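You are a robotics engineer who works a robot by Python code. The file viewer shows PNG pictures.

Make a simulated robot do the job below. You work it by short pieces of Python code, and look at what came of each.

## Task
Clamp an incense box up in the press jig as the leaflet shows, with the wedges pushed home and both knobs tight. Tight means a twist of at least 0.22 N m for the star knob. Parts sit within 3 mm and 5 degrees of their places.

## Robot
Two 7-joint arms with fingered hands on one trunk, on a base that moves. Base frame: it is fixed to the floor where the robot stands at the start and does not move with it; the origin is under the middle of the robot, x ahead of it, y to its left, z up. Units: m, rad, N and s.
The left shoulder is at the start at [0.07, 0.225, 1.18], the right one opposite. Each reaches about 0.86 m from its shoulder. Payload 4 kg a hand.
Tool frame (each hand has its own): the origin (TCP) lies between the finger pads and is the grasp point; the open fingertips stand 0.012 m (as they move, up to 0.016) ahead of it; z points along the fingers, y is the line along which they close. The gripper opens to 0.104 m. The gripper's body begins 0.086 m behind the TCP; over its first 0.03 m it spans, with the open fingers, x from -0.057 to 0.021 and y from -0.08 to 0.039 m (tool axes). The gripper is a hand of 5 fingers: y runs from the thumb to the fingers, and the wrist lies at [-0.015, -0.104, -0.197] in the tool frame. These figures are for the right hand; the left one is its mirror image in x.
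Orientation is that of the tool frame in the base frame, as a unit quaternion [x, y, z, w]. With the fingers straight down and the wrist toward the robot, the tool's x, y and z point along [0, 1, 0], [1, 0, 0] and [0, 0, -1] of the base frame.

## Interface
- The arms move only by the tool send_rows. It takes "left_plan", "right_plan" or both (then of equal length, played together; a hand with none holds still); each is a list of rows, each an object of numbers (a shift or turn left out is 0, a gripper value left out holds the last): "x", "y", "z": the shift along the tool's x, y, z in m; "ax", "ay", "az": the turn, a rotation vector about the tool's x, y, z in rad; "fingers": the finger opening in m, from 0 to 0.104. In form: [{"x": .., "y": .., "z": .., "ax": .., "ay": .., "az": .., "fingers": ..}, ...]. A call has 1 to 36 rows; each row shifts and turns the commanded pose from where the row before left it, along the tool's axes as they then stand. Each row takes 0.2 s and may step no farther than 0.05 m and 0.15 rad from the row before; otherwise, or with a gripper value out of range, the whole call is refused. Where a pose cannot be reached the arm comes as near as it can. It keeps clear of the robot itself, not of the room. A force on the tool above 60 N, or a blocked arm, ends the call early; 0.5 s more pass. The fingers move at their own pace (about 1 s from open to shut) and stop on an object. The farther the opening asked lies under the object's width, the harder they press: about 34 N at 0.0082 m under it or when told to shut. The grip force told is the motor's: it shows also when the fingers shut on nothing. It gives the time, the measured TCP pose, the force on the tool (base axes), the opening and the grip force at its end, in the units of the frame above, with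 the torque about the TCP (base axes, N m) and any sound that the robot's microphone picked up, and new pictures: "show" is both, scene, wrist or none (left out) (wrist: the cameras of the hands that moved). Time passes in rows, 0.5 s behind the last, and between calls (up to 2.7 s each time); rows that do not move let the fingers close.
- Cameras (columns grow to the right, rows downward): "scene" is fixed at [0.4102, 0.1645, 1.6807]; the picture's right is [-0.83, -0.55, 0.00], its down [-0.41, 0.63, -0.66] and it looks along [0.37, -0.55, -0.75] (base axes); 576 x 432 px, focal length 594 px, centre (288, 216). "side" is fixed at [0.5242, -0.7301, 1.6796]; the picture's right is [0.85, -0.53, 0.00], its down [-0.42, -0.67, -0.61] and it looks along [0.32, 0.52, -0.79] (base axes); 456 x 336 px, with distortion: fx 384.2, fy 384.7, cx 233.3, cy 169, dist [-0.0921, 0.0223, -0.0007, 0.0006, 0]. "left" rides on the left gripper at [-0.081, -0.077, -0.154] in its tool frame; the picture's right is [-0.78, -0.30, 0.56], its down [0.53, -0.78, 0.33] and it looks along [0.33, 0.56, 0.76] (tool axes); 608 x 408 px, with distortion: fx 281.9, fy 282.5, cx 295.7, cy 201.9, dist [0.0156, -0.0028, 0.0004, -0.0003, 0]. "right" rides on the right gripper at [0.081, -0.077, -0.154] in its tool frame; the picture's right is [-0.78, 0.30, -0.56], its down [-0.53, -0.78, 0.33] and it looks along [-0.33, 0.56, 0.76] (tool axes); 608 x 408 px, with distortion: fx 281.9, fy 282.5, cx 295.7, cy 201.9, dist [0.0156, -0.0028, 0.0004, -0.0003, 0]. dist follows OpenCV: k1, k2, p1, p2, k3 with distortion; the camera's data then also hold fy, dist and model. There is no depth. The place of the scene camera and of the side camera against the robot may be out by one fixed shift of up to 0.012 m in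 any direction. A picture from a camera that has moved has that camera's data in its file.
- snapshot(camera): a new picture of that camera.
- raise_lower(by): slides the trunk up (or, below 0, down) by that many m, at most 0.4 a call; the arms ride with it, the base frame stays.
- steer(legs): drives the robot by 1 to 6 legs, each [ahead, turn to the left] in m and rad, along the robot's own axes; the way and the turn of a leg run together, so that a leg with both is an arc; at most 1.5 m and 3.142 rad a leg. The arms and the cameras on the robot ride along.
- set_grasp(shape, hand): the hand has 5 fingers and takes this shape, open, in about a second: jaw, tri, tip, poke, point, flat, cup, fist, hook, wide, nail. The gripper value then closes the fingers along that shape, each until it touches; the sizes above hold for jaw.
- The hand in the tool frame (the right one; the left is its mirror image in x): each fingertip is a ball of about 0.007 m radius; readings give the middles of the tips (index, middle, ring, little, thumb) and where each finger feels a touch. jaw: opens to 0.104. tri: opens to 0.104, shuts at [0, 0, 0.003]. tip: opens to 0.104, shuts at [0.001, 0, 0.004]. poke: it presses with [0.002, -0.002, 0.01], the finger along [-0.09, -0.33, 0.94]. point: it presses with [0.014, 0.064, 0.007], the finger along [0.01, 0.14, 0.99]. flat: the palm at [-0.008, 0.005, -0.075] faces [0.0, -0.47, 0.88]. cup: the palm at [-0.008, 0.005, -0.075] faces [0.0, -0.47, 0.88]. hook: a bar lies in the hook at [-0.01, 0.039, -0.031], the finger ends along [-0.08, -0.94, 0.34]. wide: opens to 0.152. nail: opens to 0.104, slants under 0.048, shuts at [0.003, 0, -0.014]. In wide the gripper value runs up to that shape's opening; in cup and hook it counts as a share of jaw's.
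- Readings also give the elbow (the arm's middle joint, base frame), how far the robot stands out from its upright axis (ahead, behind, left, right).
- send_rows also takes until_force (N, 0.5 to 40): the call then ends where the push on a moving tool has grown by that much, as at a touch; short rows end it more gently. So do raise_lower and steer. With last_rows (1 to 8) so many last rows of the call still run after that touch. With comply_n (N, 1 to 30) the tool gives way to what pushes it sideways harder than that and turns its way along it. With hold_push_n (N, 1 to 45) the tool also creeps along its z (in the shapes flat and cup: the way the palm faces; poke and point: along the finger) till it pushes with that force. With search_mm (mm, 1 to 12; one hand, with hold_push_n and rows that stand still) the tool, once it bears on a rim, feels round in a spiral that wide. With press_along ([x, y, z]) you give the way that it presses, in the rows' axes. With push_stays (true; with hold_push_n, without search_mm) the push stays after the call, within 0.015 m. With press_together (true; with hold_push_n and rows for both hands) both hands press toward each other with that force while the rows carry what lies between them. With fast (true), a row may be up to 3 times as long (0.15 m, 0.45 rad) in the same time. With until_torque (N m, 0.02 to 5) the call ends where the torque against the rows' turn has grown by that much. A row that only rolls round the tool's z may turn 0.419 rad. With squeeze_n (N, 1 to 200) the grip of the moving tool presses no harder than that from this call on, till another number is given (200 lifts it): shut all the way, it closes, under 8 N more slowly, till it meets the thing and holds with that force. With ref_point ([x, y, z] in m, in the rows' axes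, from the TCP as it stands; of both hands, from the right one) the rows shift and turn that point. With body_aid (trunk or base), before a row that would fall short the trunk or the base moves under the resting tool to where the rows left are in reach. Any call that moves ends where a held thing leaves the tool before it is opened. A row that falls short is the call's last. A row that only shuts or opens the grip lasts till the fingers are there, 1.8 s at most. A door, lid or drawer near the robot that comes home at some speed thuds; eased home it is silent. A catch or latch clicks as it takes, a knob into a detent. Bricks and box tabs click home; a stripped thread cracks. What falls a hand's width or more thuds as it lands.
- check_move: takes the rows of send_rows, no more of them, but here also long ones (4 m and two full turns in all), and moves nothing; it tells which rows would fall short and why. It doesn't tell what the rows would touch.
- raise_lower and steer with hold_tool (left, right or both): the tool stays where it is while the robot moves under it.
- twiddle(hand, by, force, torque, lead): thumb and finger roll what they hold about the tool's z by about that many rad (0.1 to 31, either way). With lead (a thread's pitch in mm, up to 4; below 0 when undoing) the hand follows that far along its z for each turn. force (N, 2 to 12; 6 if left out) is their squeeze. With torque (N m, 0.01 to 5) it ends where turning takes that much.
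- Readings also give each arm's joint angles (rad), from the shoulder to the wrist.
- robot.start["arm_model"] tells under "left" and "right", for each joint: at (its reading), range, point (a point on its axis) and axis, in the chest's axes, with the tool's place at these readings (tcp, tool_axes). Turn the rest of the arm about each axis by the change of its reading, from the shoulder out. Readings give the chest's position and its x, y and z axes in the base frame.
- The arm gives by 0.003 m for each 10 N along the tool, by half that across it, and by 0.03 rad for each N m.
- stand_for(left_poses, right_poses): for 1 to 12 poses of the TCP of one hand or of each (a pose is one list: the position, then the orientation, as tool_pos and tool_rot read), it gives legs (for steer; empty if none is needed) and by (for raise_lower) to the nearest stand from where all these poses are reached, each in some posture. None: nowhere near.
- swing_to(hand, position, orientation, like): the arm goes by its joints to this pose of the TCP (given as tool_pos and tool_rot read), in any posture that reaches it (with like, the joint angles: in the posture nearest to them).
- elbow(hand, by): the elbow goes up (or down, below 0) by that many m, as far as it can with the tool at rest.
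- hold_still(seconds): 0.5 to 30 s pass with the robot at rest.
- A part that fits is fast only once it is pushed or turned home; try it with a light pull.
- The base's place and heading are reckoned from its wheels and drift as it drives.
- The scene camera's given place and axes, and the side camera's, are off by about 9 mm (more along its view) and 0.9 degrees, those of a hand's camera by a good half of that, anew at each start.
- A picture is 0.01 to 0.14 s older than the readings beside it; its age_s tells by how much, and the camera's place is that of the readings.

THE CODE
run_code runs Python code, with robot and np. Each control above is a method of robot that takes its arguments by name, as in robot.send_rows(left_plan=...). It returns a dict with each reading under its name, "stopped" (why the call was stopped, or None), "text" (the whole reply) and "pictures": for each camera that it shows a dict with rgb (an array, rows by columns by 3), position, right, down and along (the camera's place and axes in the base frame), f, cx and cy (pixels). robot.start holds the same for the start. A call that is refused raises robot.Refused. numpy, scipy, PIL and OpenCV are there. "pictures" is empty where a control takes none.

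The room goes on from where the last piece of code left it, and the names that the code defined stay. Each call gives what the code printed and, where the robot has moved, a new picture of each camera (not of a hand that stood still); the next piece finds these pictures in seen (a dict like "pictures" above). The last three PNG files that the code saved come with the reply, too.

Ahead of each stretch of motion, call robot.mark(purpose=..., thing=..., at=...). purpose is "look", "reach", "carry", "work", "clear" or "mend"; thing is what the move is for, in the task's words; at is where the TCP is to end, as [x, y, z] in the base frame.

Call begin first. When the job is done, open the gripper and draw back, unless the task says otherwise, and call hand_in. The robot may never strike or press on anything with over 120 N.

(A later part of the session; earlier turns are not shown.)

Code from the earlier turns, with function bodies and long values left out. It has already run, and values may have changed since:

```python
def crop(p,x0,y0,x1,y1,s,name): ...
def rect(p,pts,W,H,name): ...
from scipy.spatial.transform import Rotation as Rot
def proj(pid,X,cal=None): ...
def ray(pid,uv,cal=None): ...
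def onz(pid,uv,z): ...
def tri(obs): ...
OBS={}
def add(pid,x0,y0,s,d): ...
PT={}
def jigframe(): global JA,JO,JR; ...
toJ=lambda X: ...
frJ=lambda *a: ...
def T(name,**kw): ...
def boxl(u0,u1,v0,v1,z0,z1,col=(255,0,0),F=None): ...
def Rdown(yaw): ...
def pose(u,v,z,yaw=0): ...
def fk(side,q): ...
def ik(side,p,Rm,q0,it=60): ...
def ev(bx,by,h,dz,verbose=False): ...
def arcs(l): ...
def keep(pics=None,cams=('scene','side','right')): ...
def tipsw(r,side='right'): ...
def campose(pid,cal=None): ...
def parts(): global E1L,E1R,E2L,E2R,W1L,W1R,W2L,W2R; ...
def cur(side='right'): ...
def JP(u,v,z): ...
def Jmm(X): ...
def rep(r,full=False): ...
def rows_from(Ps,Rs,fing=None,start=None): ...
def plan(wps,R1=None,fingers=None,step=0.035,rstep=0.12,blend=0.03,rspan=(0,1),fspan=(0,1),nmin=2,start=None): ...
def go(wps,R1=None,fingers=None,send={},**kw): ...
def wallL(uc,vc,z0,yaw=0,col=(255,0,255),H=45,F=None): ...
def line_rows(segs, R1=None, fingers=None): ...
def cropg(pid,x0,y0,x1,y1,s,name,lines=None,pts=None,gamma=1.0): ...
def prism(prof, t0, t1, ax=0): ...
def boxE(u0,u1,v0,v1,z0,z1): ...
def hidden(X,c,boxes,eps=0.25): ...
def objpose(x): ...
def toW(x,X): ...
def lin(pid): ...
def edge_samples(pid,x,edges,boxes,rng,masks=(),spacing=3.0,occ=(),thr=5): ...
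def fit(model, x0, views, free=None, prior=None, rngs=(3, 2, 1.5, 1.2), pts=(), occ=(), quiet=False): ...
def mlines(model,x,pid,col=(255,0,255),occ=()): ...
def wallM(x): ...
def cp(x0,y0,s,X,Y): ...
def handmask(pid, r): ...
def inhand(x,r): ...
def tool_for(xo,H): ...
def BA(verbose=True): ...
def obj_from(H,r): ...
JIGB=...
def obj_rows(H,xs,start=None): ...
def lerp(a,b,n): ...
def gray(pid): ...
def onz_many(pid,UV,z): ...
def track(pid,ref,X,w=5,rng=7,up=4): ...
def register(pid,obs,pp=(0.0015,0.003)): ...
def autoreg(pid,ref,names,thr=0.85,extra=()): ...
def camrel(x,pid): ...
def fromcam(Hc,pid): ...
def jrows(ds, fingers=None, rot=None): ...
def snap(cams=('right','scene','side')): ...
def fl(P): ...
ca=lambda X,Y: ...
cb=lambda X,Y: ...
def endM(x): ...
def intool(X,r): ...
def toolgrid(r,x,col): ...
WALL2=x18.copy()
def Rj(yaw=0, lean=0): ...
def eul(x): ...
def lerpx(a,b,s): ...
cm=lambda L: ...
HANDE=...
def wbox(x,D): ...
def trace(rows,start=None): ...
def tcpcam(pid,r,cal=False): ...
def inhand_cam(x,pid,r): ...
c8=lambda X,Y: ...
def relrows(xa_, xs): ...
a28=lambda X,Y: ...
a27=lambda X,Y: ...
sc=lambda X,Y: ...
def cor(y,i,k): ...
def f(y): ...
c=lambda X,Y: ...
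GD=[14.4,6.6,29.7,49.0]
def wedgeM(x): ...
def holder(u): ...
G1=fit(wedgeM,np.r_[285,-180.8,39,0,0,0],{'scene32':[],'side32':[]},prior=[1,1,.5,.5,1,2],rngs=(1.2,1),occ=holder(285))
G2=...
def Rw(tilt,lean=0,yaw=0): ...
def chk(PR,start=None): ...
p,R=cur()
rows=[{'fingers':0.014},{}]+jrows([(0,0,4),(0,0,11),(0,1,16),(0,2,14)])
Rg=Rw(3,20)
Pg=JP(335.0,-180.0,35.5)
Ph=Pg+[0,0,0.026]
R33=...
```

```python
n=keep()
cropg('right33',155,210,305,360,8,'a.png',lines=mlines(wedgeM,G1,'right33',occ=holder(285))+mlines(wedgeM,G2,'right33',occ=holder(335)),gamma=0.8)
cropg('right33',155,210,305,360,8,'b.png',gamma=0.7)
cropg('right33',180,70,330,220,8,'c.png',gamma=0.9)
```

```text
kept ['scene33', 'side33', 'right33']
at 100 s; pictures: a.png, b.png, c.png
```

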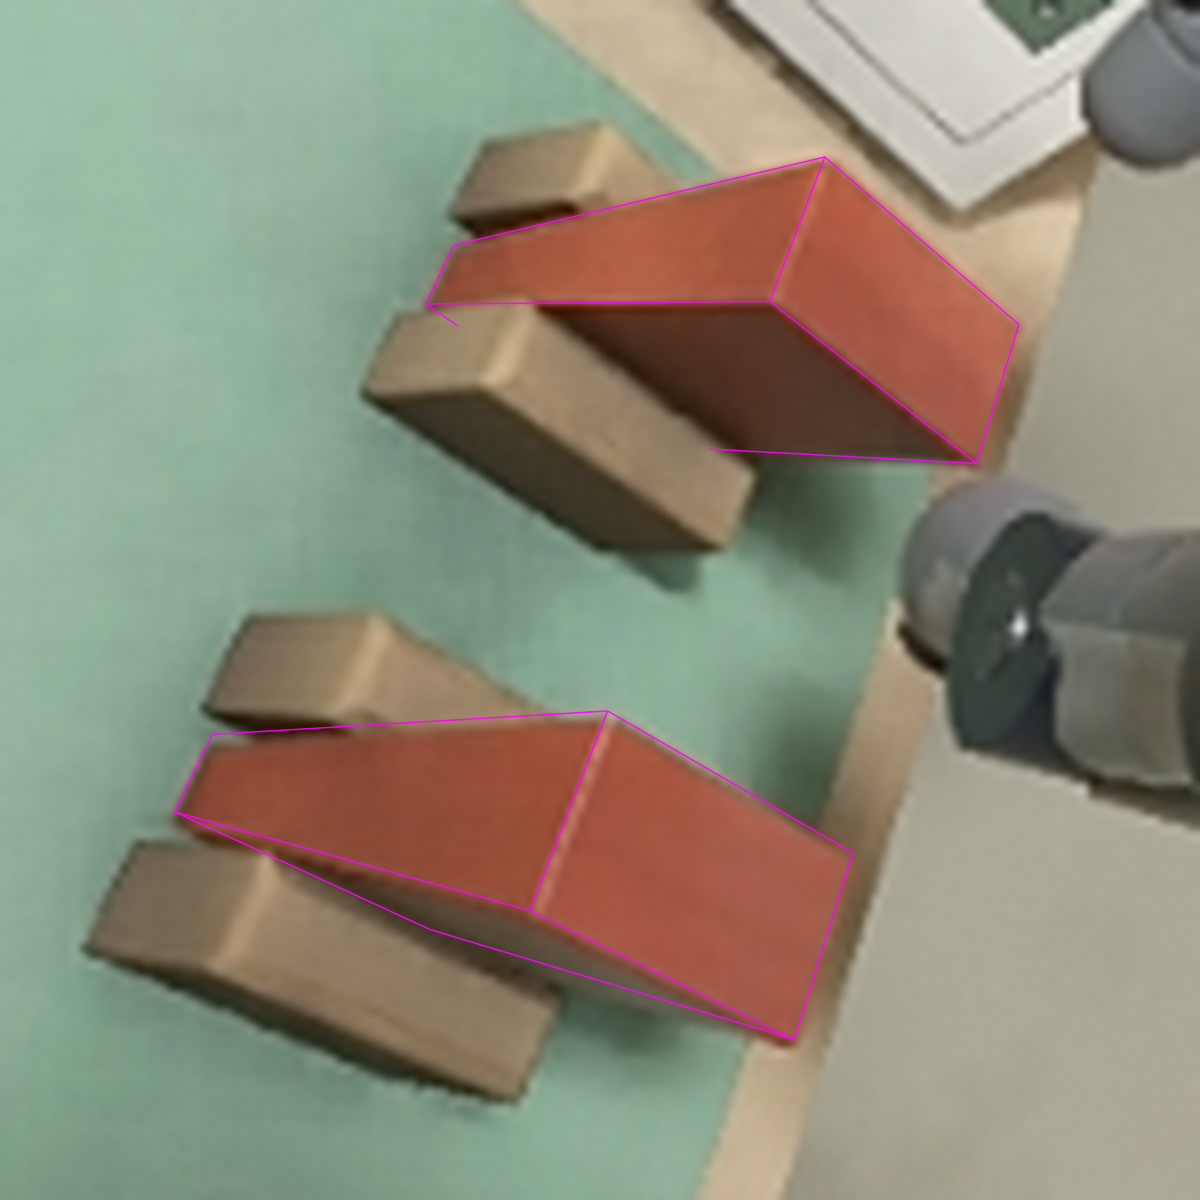

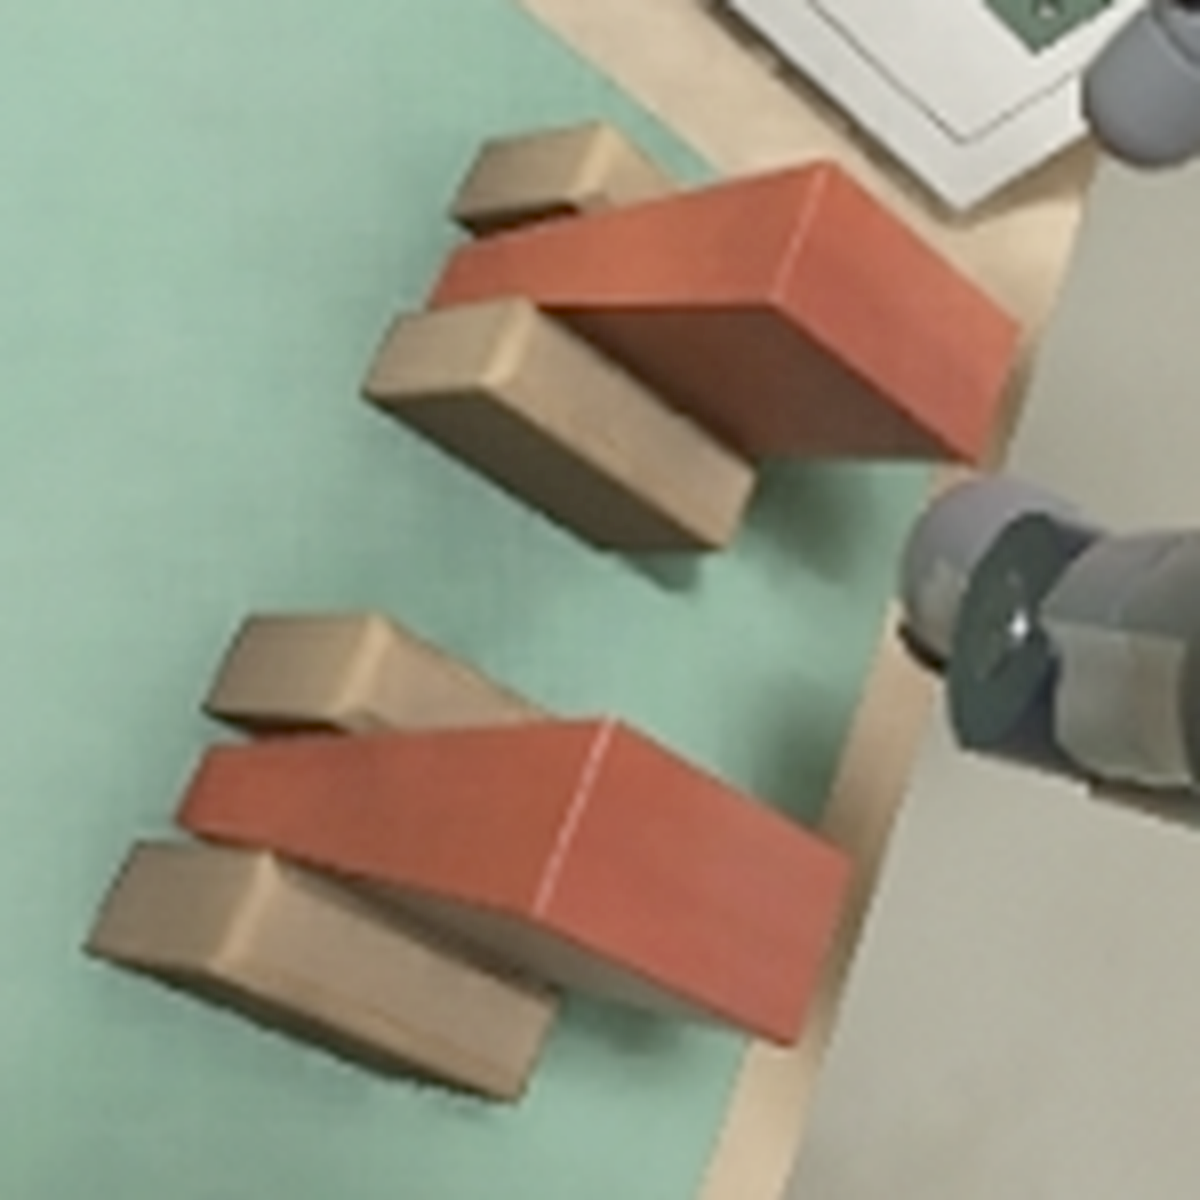

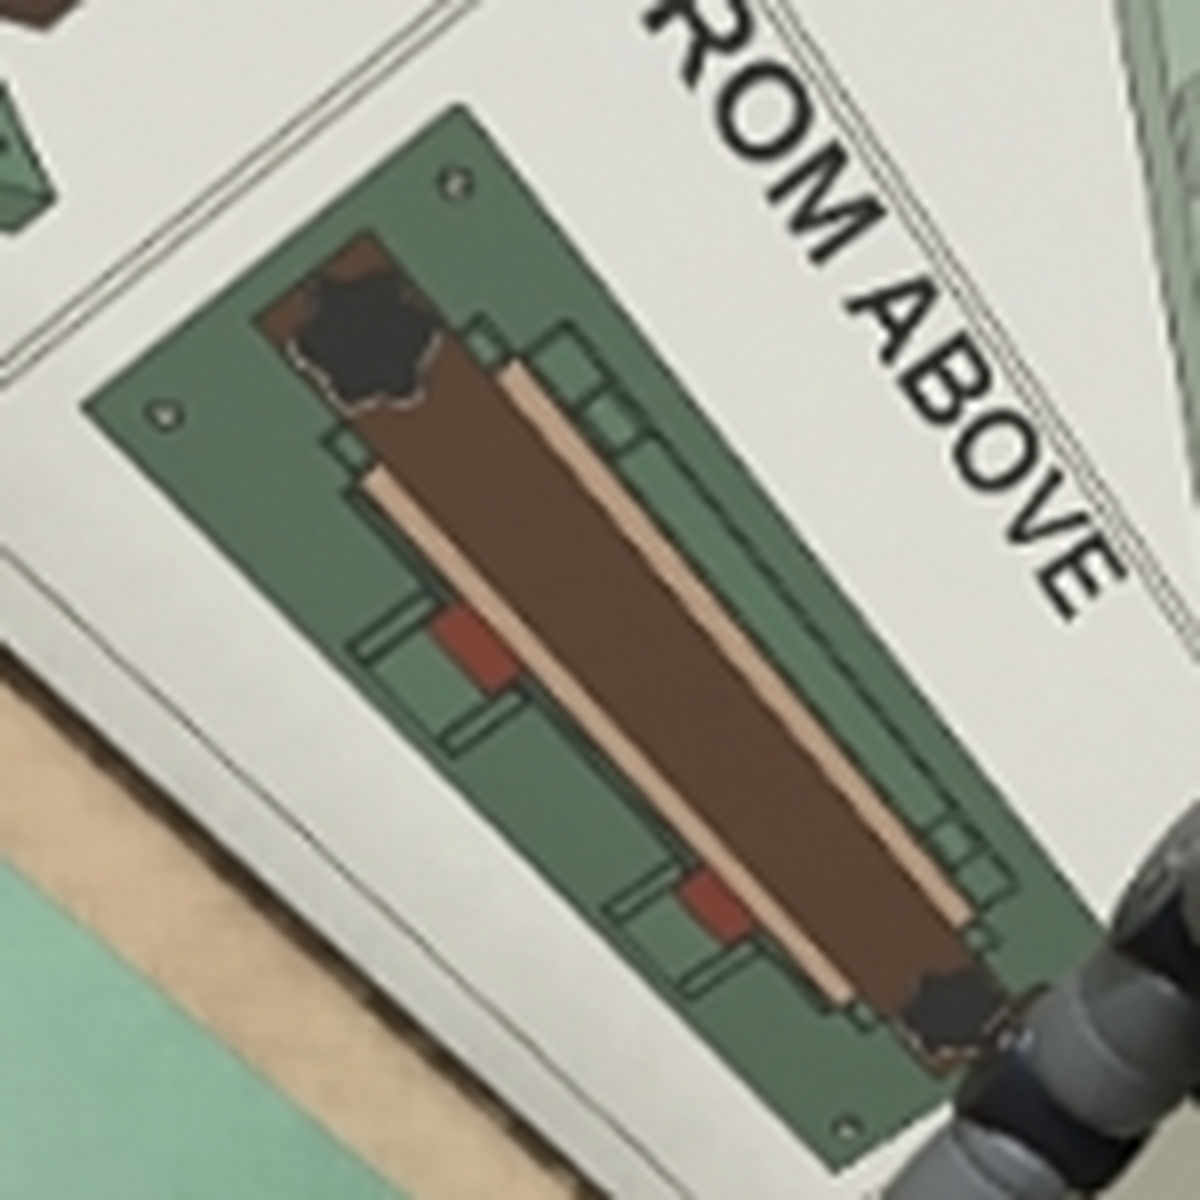

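```python
g=fit(wedgeM,np.r_[G1,GD],{'right33':[],'right27':[]},prior=[1,1,.5,.5,1,1,1,1,1,1],rngs=(1.5,1.2),occ=holder(285))
g2=fit(wedgeM,np.r_[G2,GD],{'right33':[]},prior=[1,1,.5,.5,1,1,1,1,1,1],rngs=(1.5,1.2),occ=holder(335))
tc=Jmm(tcpcam('right33',R33)); print(tc,Jmm(cur()[0]))
d=np.array([g2[0]+0.3,g2[1]+0.4,g2[2]-3.3])-tc; print(d)
rows=jrows([d*0.25+[d[0]*0.5,d[1]*0.5,0],[d[0]*0.25,d[1]*0.25,d[2]*0.35],[0,0,d[2]*0.27],[0,0,d[2]*0.13]])+[{'fingers':0.0}]
print(robot.check_move(right_plan=rows)['text'][:100])
R34=rep(robot.send_rows(right_plan=rows,squeeze_n=6))
```

```text
fit [ 284.91 -179.58   39.9    -0.5    -0.39   -0.06   14.43    6.73   29.8    49.32] 
   sd [0.09 0.3  0.28 0.49 0.22 0.23 0.1  0.25 0.32 0.73] {'right33': 74, 'right27': 55} med res px 0.18
fit [ 335.06 -180.57   39.04   -0.1     0.19    0.42   14.55    6.87   30.11   49.04] 
   sd [0.28 0.43 0.44 0.41 0.4  0.4  0.16 0.4  0.33 0.68] {'right33': 63} med res px 0.11
[ 335.6069 -181.6298   60.9354] [ 334.8582 -182.0635   60.4653]
[ -0.2443   1.4583 -25.191 ]
every row is in reach
right fingertips at the last pose, as now bent (base frame): [[1.067, -0.519, 
t 102.5 stopped: None | TCP(J) [ 335.2 -179.9   36.1] rot(J)deg [-19.74  -3.07  -0.6 ] F(J) [ 0.3  0.  -0.7] T [ 0.021 -0.029 -0.02 ] open 0.0112 gripF 6.1
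    right_fingertips: [[0.001, 0.009, 0.0044], [-0.0088, -0.0041, -0.0492], [-0.0254, -0.0073, -0.0563], [-0.0362, -0.0081, -0.0644], [0.0003, -0.0148, 0.0026]]
    right_touch: [[0.0008, 0.0043, 0.0031], -, -, -, [-0.0002, -0.0086, 0.0015]]
    right_joint angles: [1.019, 0.986, -1.606, 0.873, 0.757, -0.466, 0.749]
    right_elbow: [0.6703, -0.4665, 1.1858]
    right joints allow a turn about the tool's z of: [1.222, 0.0]
    trunk travel left (down, up): [-0.786, 0.154]
at 102 s; pictures: scene, right, side
```

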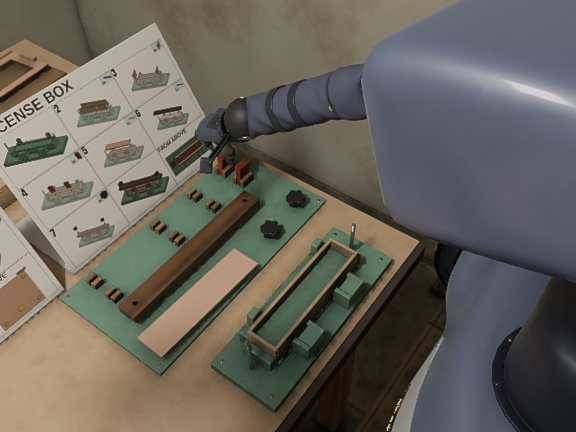

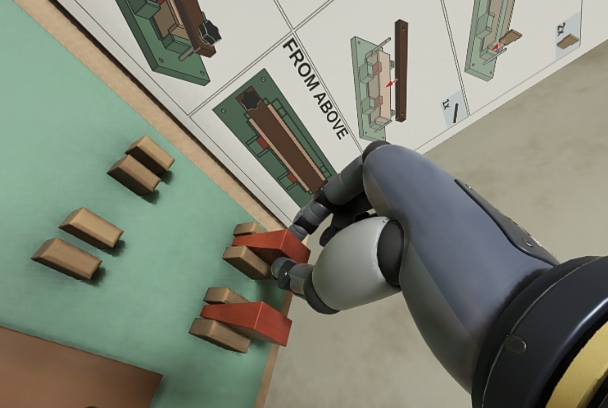

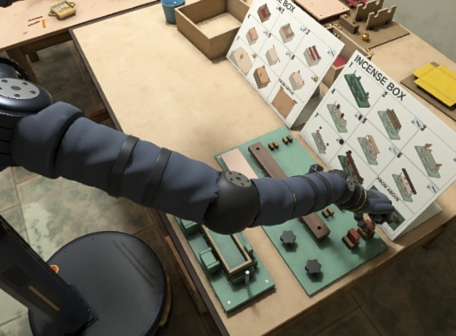

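```python
n=keep()
GD=[14.5,6.8,30.0,49.3]
register_pts=None
cropg('right34',200,190,340,360,8,'a.png',lines=mlines(wedgeM,g[:6],'right34',occ=holder(285))+mlines(wedgeM,g2[:6],'right34',occ=holder(335)),gamma=0.8)
cropg('right34',200,190,340,360,8,'b.png',gamma=0.8)
```

```text
kept ['scene34', 'side34', 'right34']
at 102 s; pictures: a.png, b.png
```

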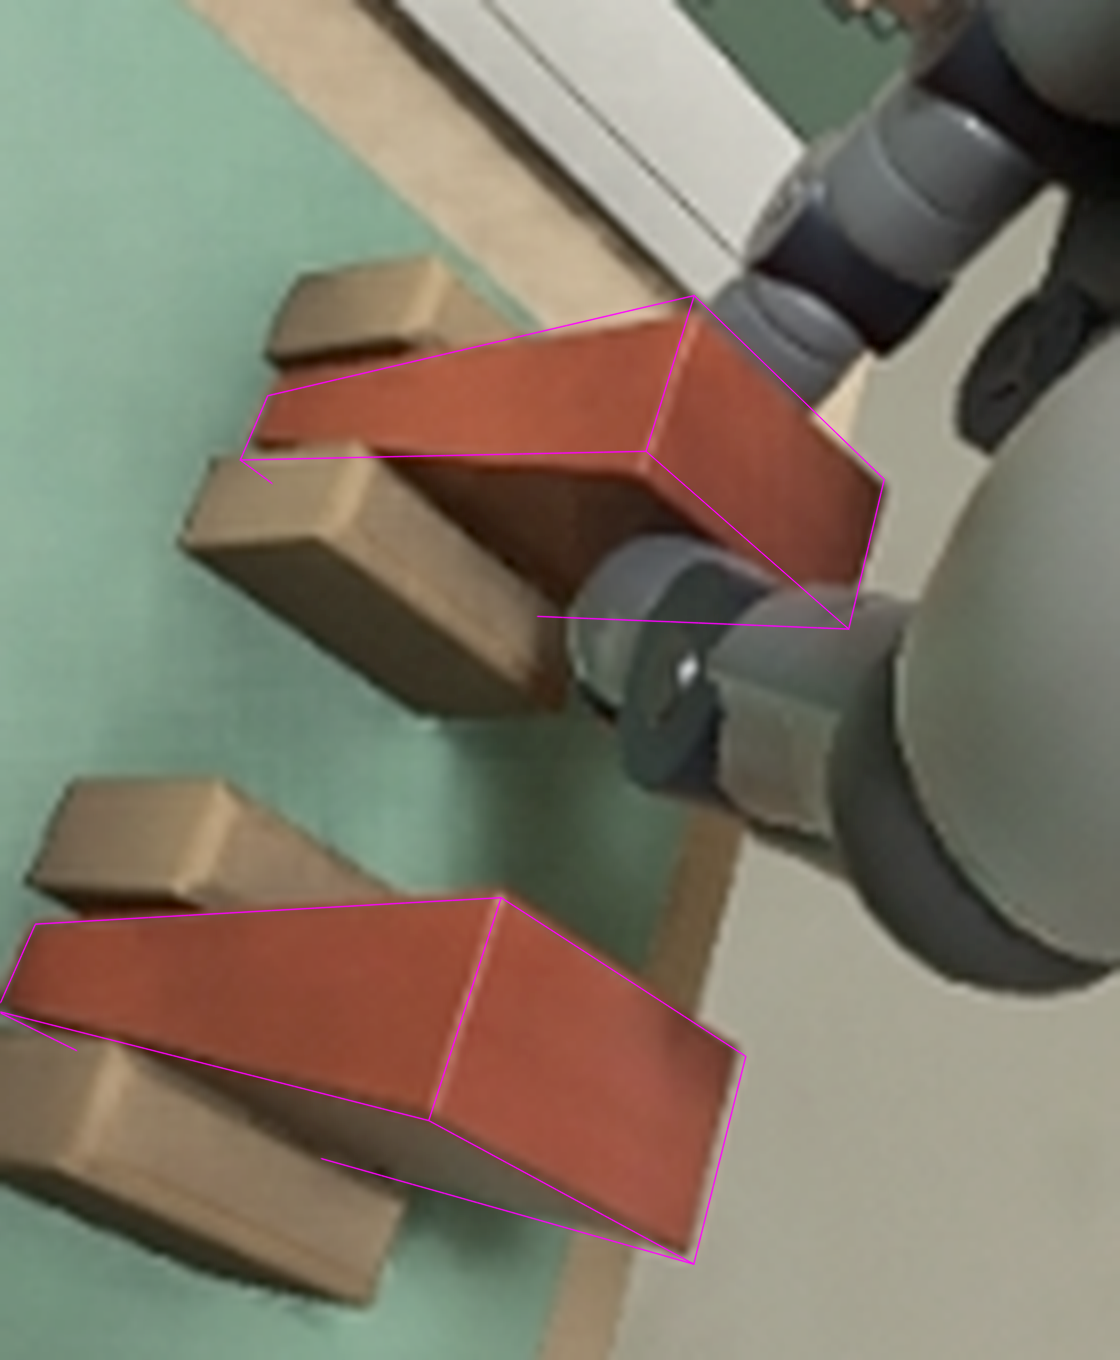

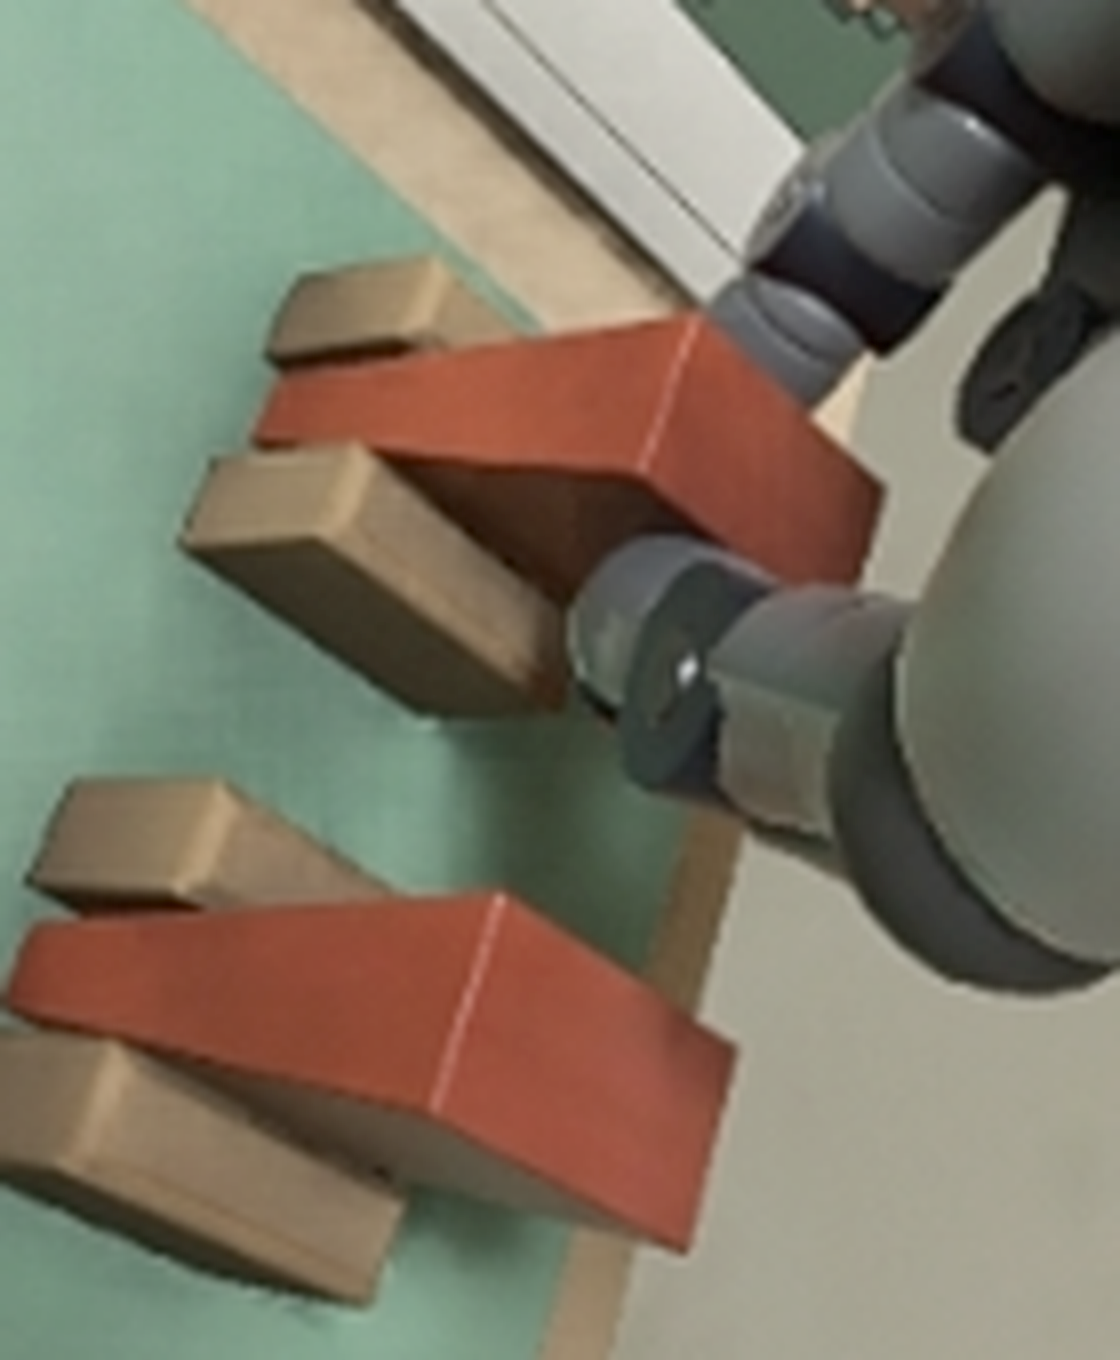

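```python
c=lambda X,Y: cp(200,190,8,X,Y)
a_,b_,w_,H_=GD[0]/2,GD[1]/2,GD[2]/2,GD[3]
wp=lambda pid,c,L:[(pid,X,c(*uv)) for X,uv in zip([(a_,w_,0),(-a_,w_,0),(a_,-w_,0),(b_,w_,-H_),(-b_,w_,-H_)],L) if uv is not None]
ptsW=wp('right34',c,[(697,313),(643,473),(885,490),(282,376),(250,443)])
xg=fit(wedgeM,g2[:6],{},prior=[2,.7,.7,2,5,3],rngs=(0,),pts=ptsW)
xg=fit(wedgeM,xg,{'right34':HANDE},prior=[1,.7,.7,2,2,2],rngs=(1.2,1.2),pts=ptsW,occ=holder(335))
Hg=inhand_cam(xg,'right34',R34); print(Hg[0]*1000)
HA=np.degrees(np.arctan((GD[0]-GD[1])/2/GD[3])); print(HA)
def wedge_at(uf,v,zb):  # far face upright at u=uf, bottom at zb
    return np.r_[uf-a_*np.cos(np.radians(HA)),v,zb+H_*1.0,0,-HA,0]
xh=wedge_at(-30.6,60.2,53)
Ph,Rh=tool_for(xh,Hg); print(Jmm(Ph),np.degrees((Rh*cur()[1].inv()).as_rotvec()@JR))
def carry_rows(lift,wps,R1,**kw):
    p,R=cur(); rows=jrows([(0,0,z) for z in lift]); Pz=p+np.array([0,0,sum(lift)/1000])
    tr=trace(plan(wps,R1,start=(Pz,R),**kw),(Pz,R))[1:]
    return rows+rows_from([a for a,b in tr],[b for a,b in tr],None,(Pz,R))
p,R=cur()
rows=carry_rows([2,6,9],[p+np.array([0,0,0.075]),JP(30,35,122),Ph],Rh,step=0.036,blend=0.035,rspan=(0.2,0.85))
print(len(rows),robot.check_move(right_plan=rows+jrows([(0,0,-40)]))['text'][:300])
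for p_,R_ in trace(rows): print(np.round(Jmm(p_)),end='; ')
```

```text
fit [ 333.91 -181.13   38.98    0.27   -3.9     1.55] 
   sd [0.35 0.44 0.44 0.37 0.35 0.59] {} med res px 0.15
fit [ 333.97 -181.32   39.16    0.93   -3.76    1.71] 
   sd [0.34 0.43 0.46 0.33 0.3  0.35] {'right34': 38} med res px 0.14
[-1.6151 -2.1082 -3.0858]
4.4653541572485835
[-35.4816  60.5543  98.9918] [-0.8656 -0.7081 -1.7497]
22 every row is in reach
right fingertips at the last pose, as now bent (base frame): [[0.694, -0.263, 0.854], [0.677, -0.253, 0.906], [0.672, -0.265, 0.919], [0.67, -0.272, 0.929], [0.669, -0.262, 0.853]]
[ 335. -180.   38.]; [ 335. -180.   44.]; [ 335. -180.   53.]; [ 335. -180.   65.]; [ 335. -180.   79.]; [ 330. -177.   99.]; [ 312. -164.  111.]; [ 286. -145.  113.]; [ 257. -125.  114.]; [ 229. -105.  115.]; [200. -85. 116.]; [171. -64. 117.]; [143. -44. 118.]; [114. -24. 119.]; [ 85.  -4. 120.]; [ 56.  16. 121.]; [ 29.  33. 119.]; [  6.  44. 113.]; [-12.  51. 107.]; [-25.  57. 103.]; [-33.  60. 100.]; [-35.  61.  99.];
at 102 s; pictures: scene, side
```

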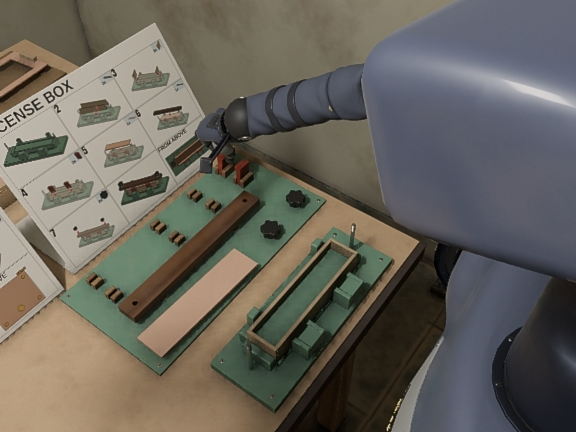

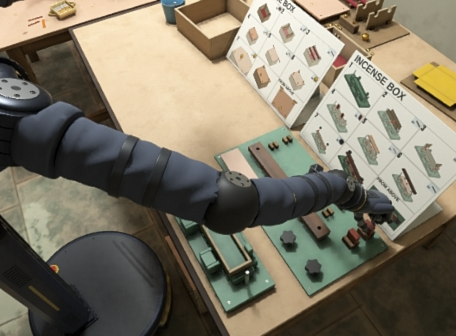

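```python
robot.mark(purpose='carry',thing='first wedge',at=[float(v) for v in Ph-np.array([0,0,0.04])])
R35=rep(robot.send_rows(right_plan=rows))
```

```text
t 107.2 stopped: None | TCP(J) [-35.3  59.7  98.7] rot(J)deg [-20.71  -3.57  -2.39] F(J) [ 0.6 -0.2 -0.4] T [ 0.01 -0.01  0.02] open 0.011 gripF 6.4
    right_fingertips: [[0.001, 0.009, 0.0044], [-0.0092, -0.0014, -0.0591], [-0.0255, -0.0056, -0.0653], [-0.0372, -0.0058, -0.0706], [0.0003, -0.0148, 0.0026]]
    right_touch: [[0.001, 0.0048, 0.0031], -, -, -, [-0.0001, -0.0097, 0.0022]]
    right_joint angles: [0.759, 1.077, -1.778, 2.477, -0.024, -1.876, 1.709]
    right_elbow: [0.6239, -0.4932, 1.1606]
    right joints allow a turn about the tool's z of: [0.175, -5.236]
    trunk travel left (down, up): [-0.786, 0.154]
at 107 s; pictures: scene, right, side
```

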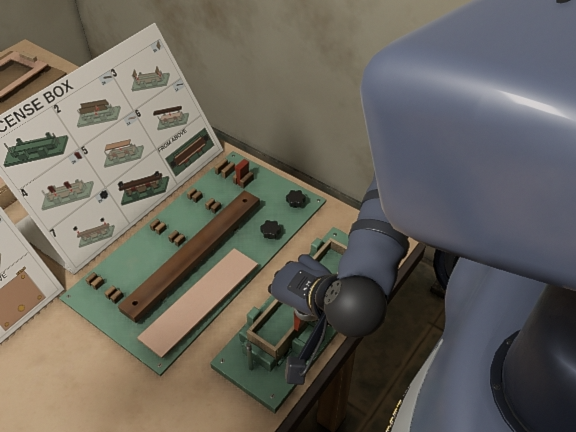

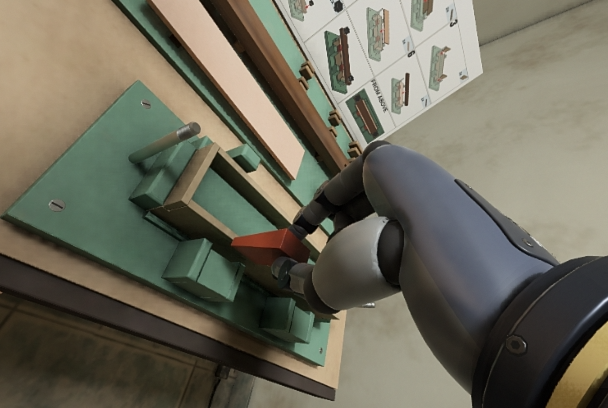

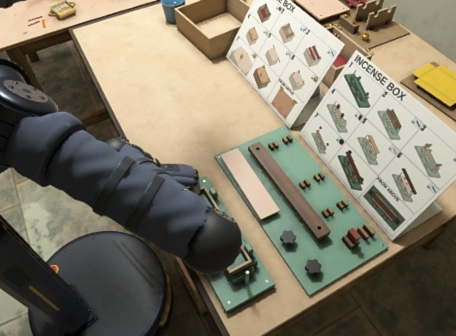

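```python
n=keep()
xp=fromcam(camrel(xg,'right34'),'right35'); print(xp)
names=['J1','J2','J4','SL','BLL','BLR','BRL','BRR','EOT','EOB','RLO']
cropg('right35',40,90,220,250,7,'a.png',pts=[PT[k] for k in names],gamma=0.7)
cropg('right35',155,205,335,375,7,'b.png',pts=[PT[k] for k in names],lines=mlines(wedgeM,xp,'right35'),gamma=0.6)
cropg('scene35',270,300,330,365,15,'c.png',lines=mlines(wedgeM,xp,'scene35'),pts=[PT[k] for k in names],gamma=0.7)
```

```text
kept ['scene35', 'side35', 'right35']
[-38.4149  58.8248 103.2947  -0.1842  -4.424    0.0489]
at 107 s; pictures: a.png, b.png, c.png
```

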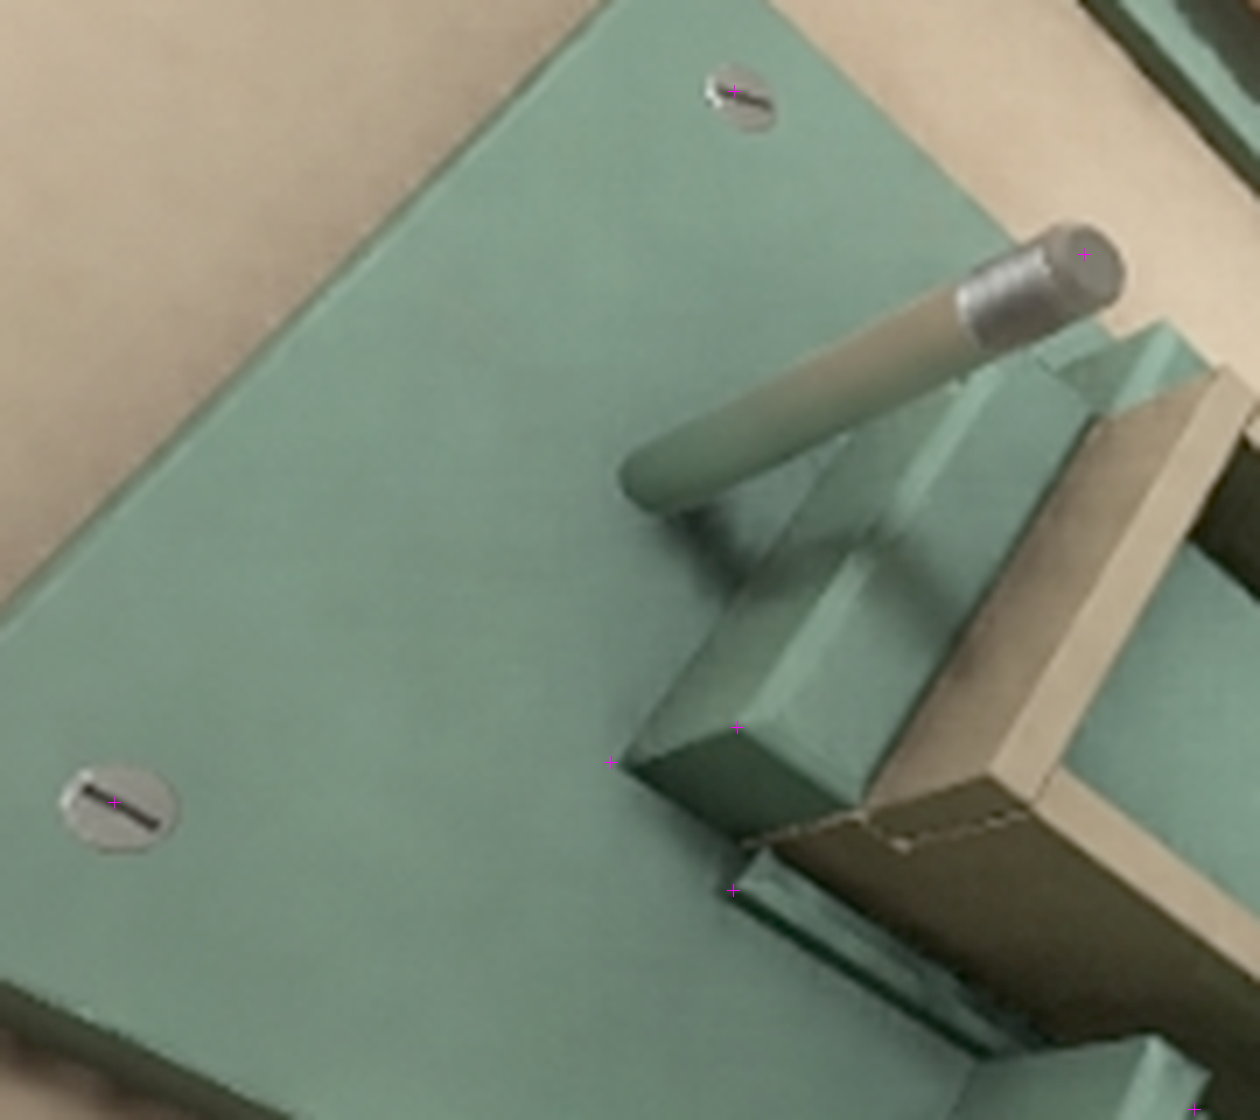

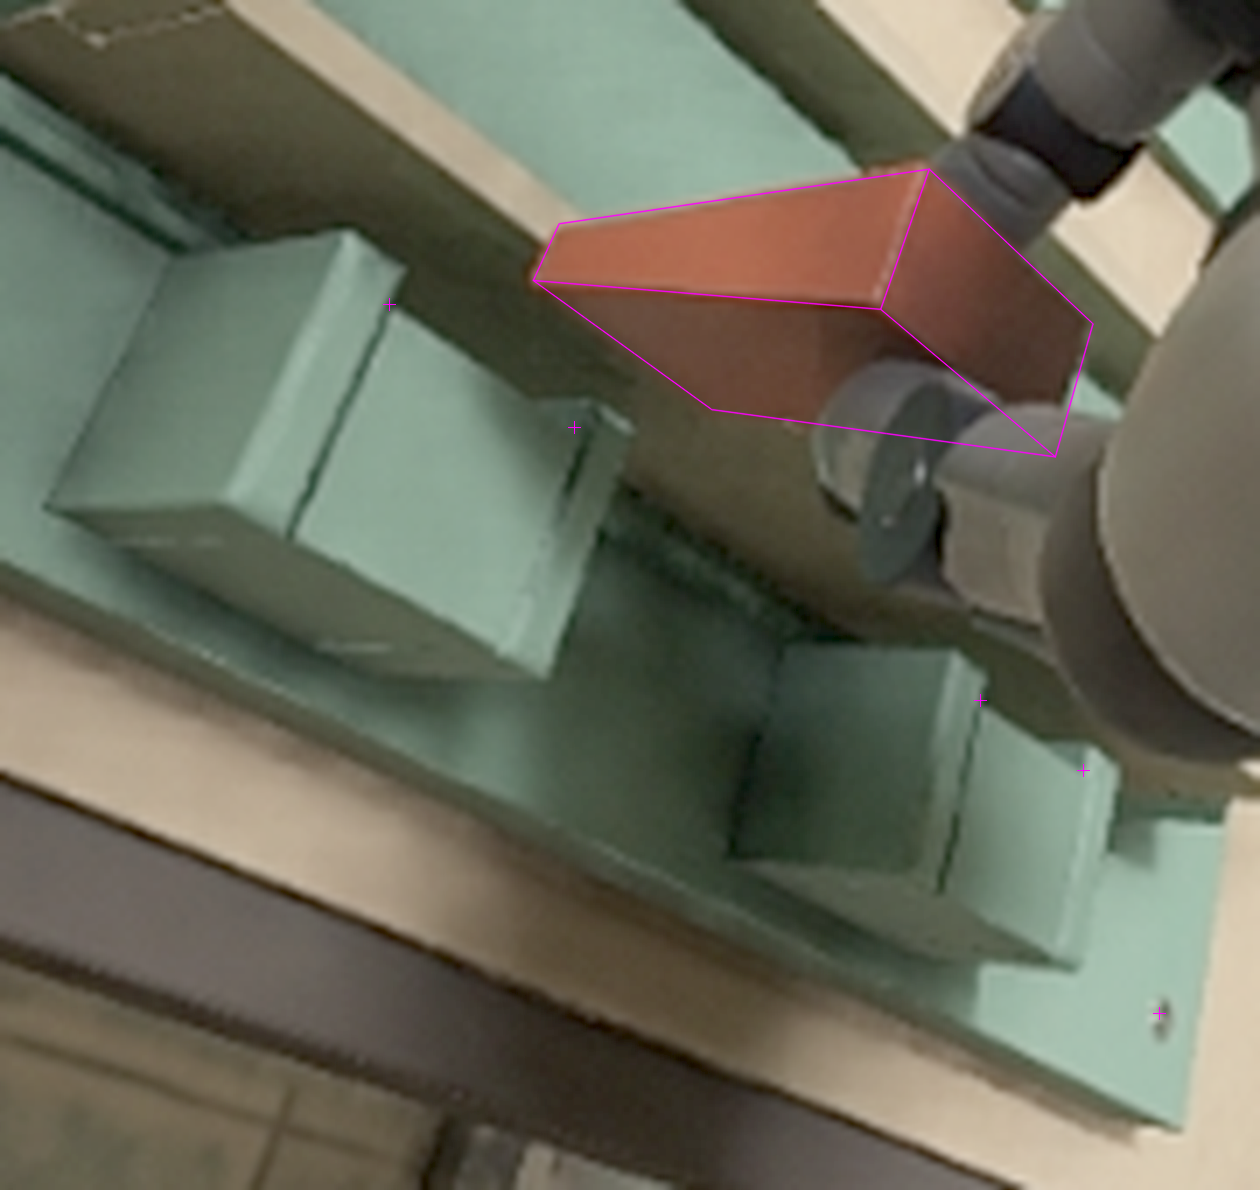

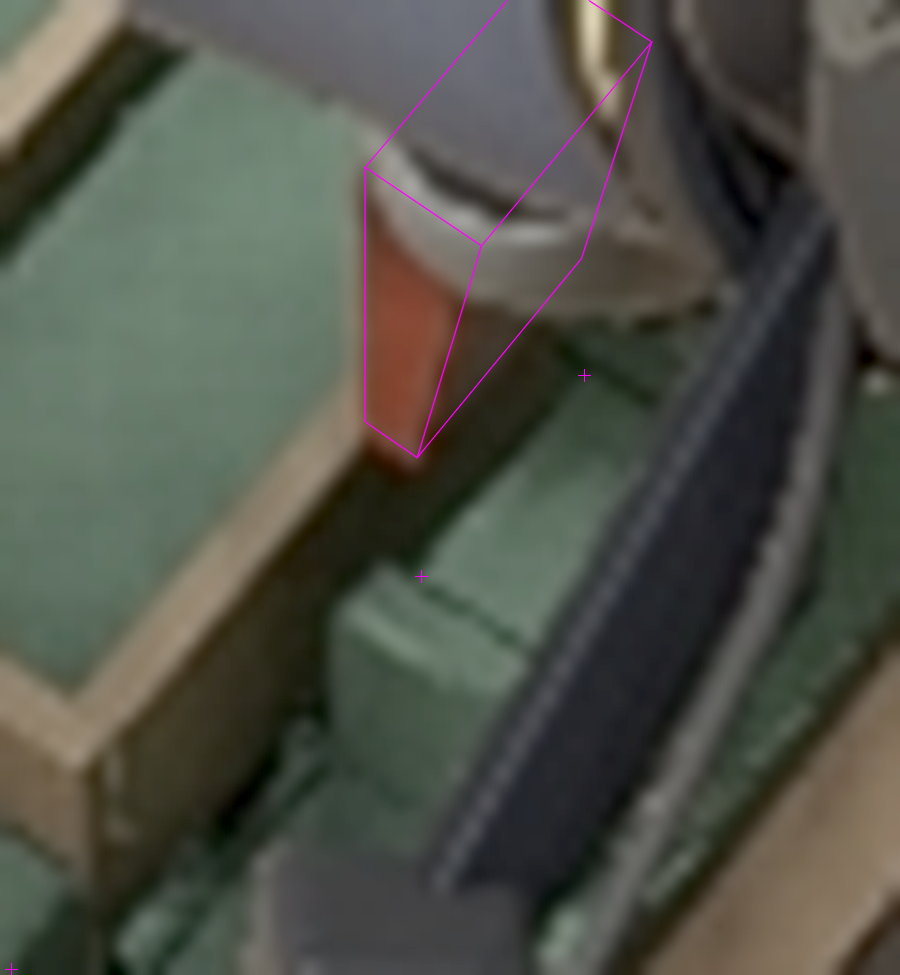

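```python
add('right35',40,90,7,{'J1':(742,98),'J2':(119,808),'SL':(1089,261)})
add('right35',155,205,7,{'BLL':(392,308),'BRL':(982,704),'J4':(1162,1019)})
BA(False)
print({k:(np.round(Jmm(PT[k]),1).tolist(),round(float(np.linalg.norm(proj('right35',PT[k])[0]-OBS[k]['right35'])),1)) for k in OBS if 'right35' in OBS[k]})
print('tcp',Jmm(tcpcam('right35',R35,True)),Jmm(tcpcam('right35',R35)))
xp=fromcam(camrel(xg,'right34'),'right35'); print(xp)
c=lambda X,Y: cp(155,205,7,X,Y)
ptsW=wp('right35',c,[(927,163),(878,305),(1088,322),(560,227),(535,282)])+[('right35',(-b_,-w_,-H_),c(715,412))]
ptsW+=[('scene35',(-b_,w_,-H_),cp(270,300,15,415,472))]
smask=[[cp(270,300,15,a,b).tolist() for a,b in [(340,130),(370,230),(450,330),(600,340),(900,300),(900,0),(300,0)]]]
xg2=fit(wedgeM,xp,{'right35':HANDE,'scene35':smask},prior=[1,1,1,2,2,2],rngs=(1.5,1.2),pts=ptsW)
def wrep(x): print('bottom corners',np.round(Jmm(toW(x,[(b_,w_,-H_),(b_,-w_,-H_),(-b_,w_,-H_),(-b_,-w_,-H_)])),1).tolist(),'top far',np.round(Jmm(toW(x,[(a_,w_,0),(a_,-w_,0)])),1).tolist())
wrep(xg2)
cropg('right35',155,205,335,375,7,'b.png',pts=[PT[k] for k in names],lines=mlines(wedgeM,xg2,'right35')+mlines(wallM,WALL2,'right35',(0,255,255),occ=JIGB),gamma=0.6)
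cropg('scene35',270,300,330,365,15,'c.png',lines=mlines(wedgeM,xg2,'scene35'),pts=[PT[k] for k in names],gamma=0.7)
for nm,uv,z in [('L cheek top in front',c(405,268),33.6),('R cheek top in front',c(602,402),33.6),('R cheek out front',c(633,428),31.6),('L cheek out front',c(345,230),31.6),('L back',c(225,500),31.6),('R back',c(547,680),31.6),('wall top edge',c(225,0),45.8),('wall top edge',c(535,248),45.8)]:
    print(nm,np.round(Jmm(onz('right35',uv,JP(0,0,z)[2])),1))
```

```text
JO [ 0.7167 -0.3235  0.7983] JA -2.186002075290335 cost 104.09374526442295
{'J1': ([46.1, 165.0, 0.1], 0.2), 'J2': ([-55.8, 164.8, -0.0], 0.1), 'J4': ([-55.9, -164.9, -0.0], 0.1), 'SL': ([-0.0, 148.0, 75.5], 0.0), 'BLL': ([-39.9, 75.3, 33.5], 0.1), 'BRL': ([-39.7, -44.7, 33.5], 0.1)}
tcp [-35.5748  59.721   99.7462] [-35.7003  59.4741  99.7943]
[-38.098   59.2992 103.1656  -0.1482  -4.4231   0.1105]
fit [-37.68  59.38 102.94  -0.55  -3.61  -0.4 ] 
   sd [0.4  0.56 0.56 0.36 0.27 0.36] {'right35': 51, 'scene35': 9} med res px 0.15
bottom corners [[-31.1, 73.9, 53.8], [-31.3, 43.9, 54.1], [-37.9, 73.9, 53.4], [-38.1, 43.9, 53.7]] top far [[-30.3, 74.3, 103.3], [-30.6, 44.3, 103.5]]
L cheek top in front [-35.2  76.   33.6]
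R cheek top in front [-35.   42.9  33.6]
R cheek out front [-34.5  35.2  31.6]
L cheek out front [-34.6  83.7  31.6]
L back [-65.3  83.   31.6]
R back [-65.6  34.8  31.6]
wall top edge [-28.9 114.9  45.8]
wall top edge [-30.4  69.8  45.8]
at 107 s; pictures: b.png, c.png
```

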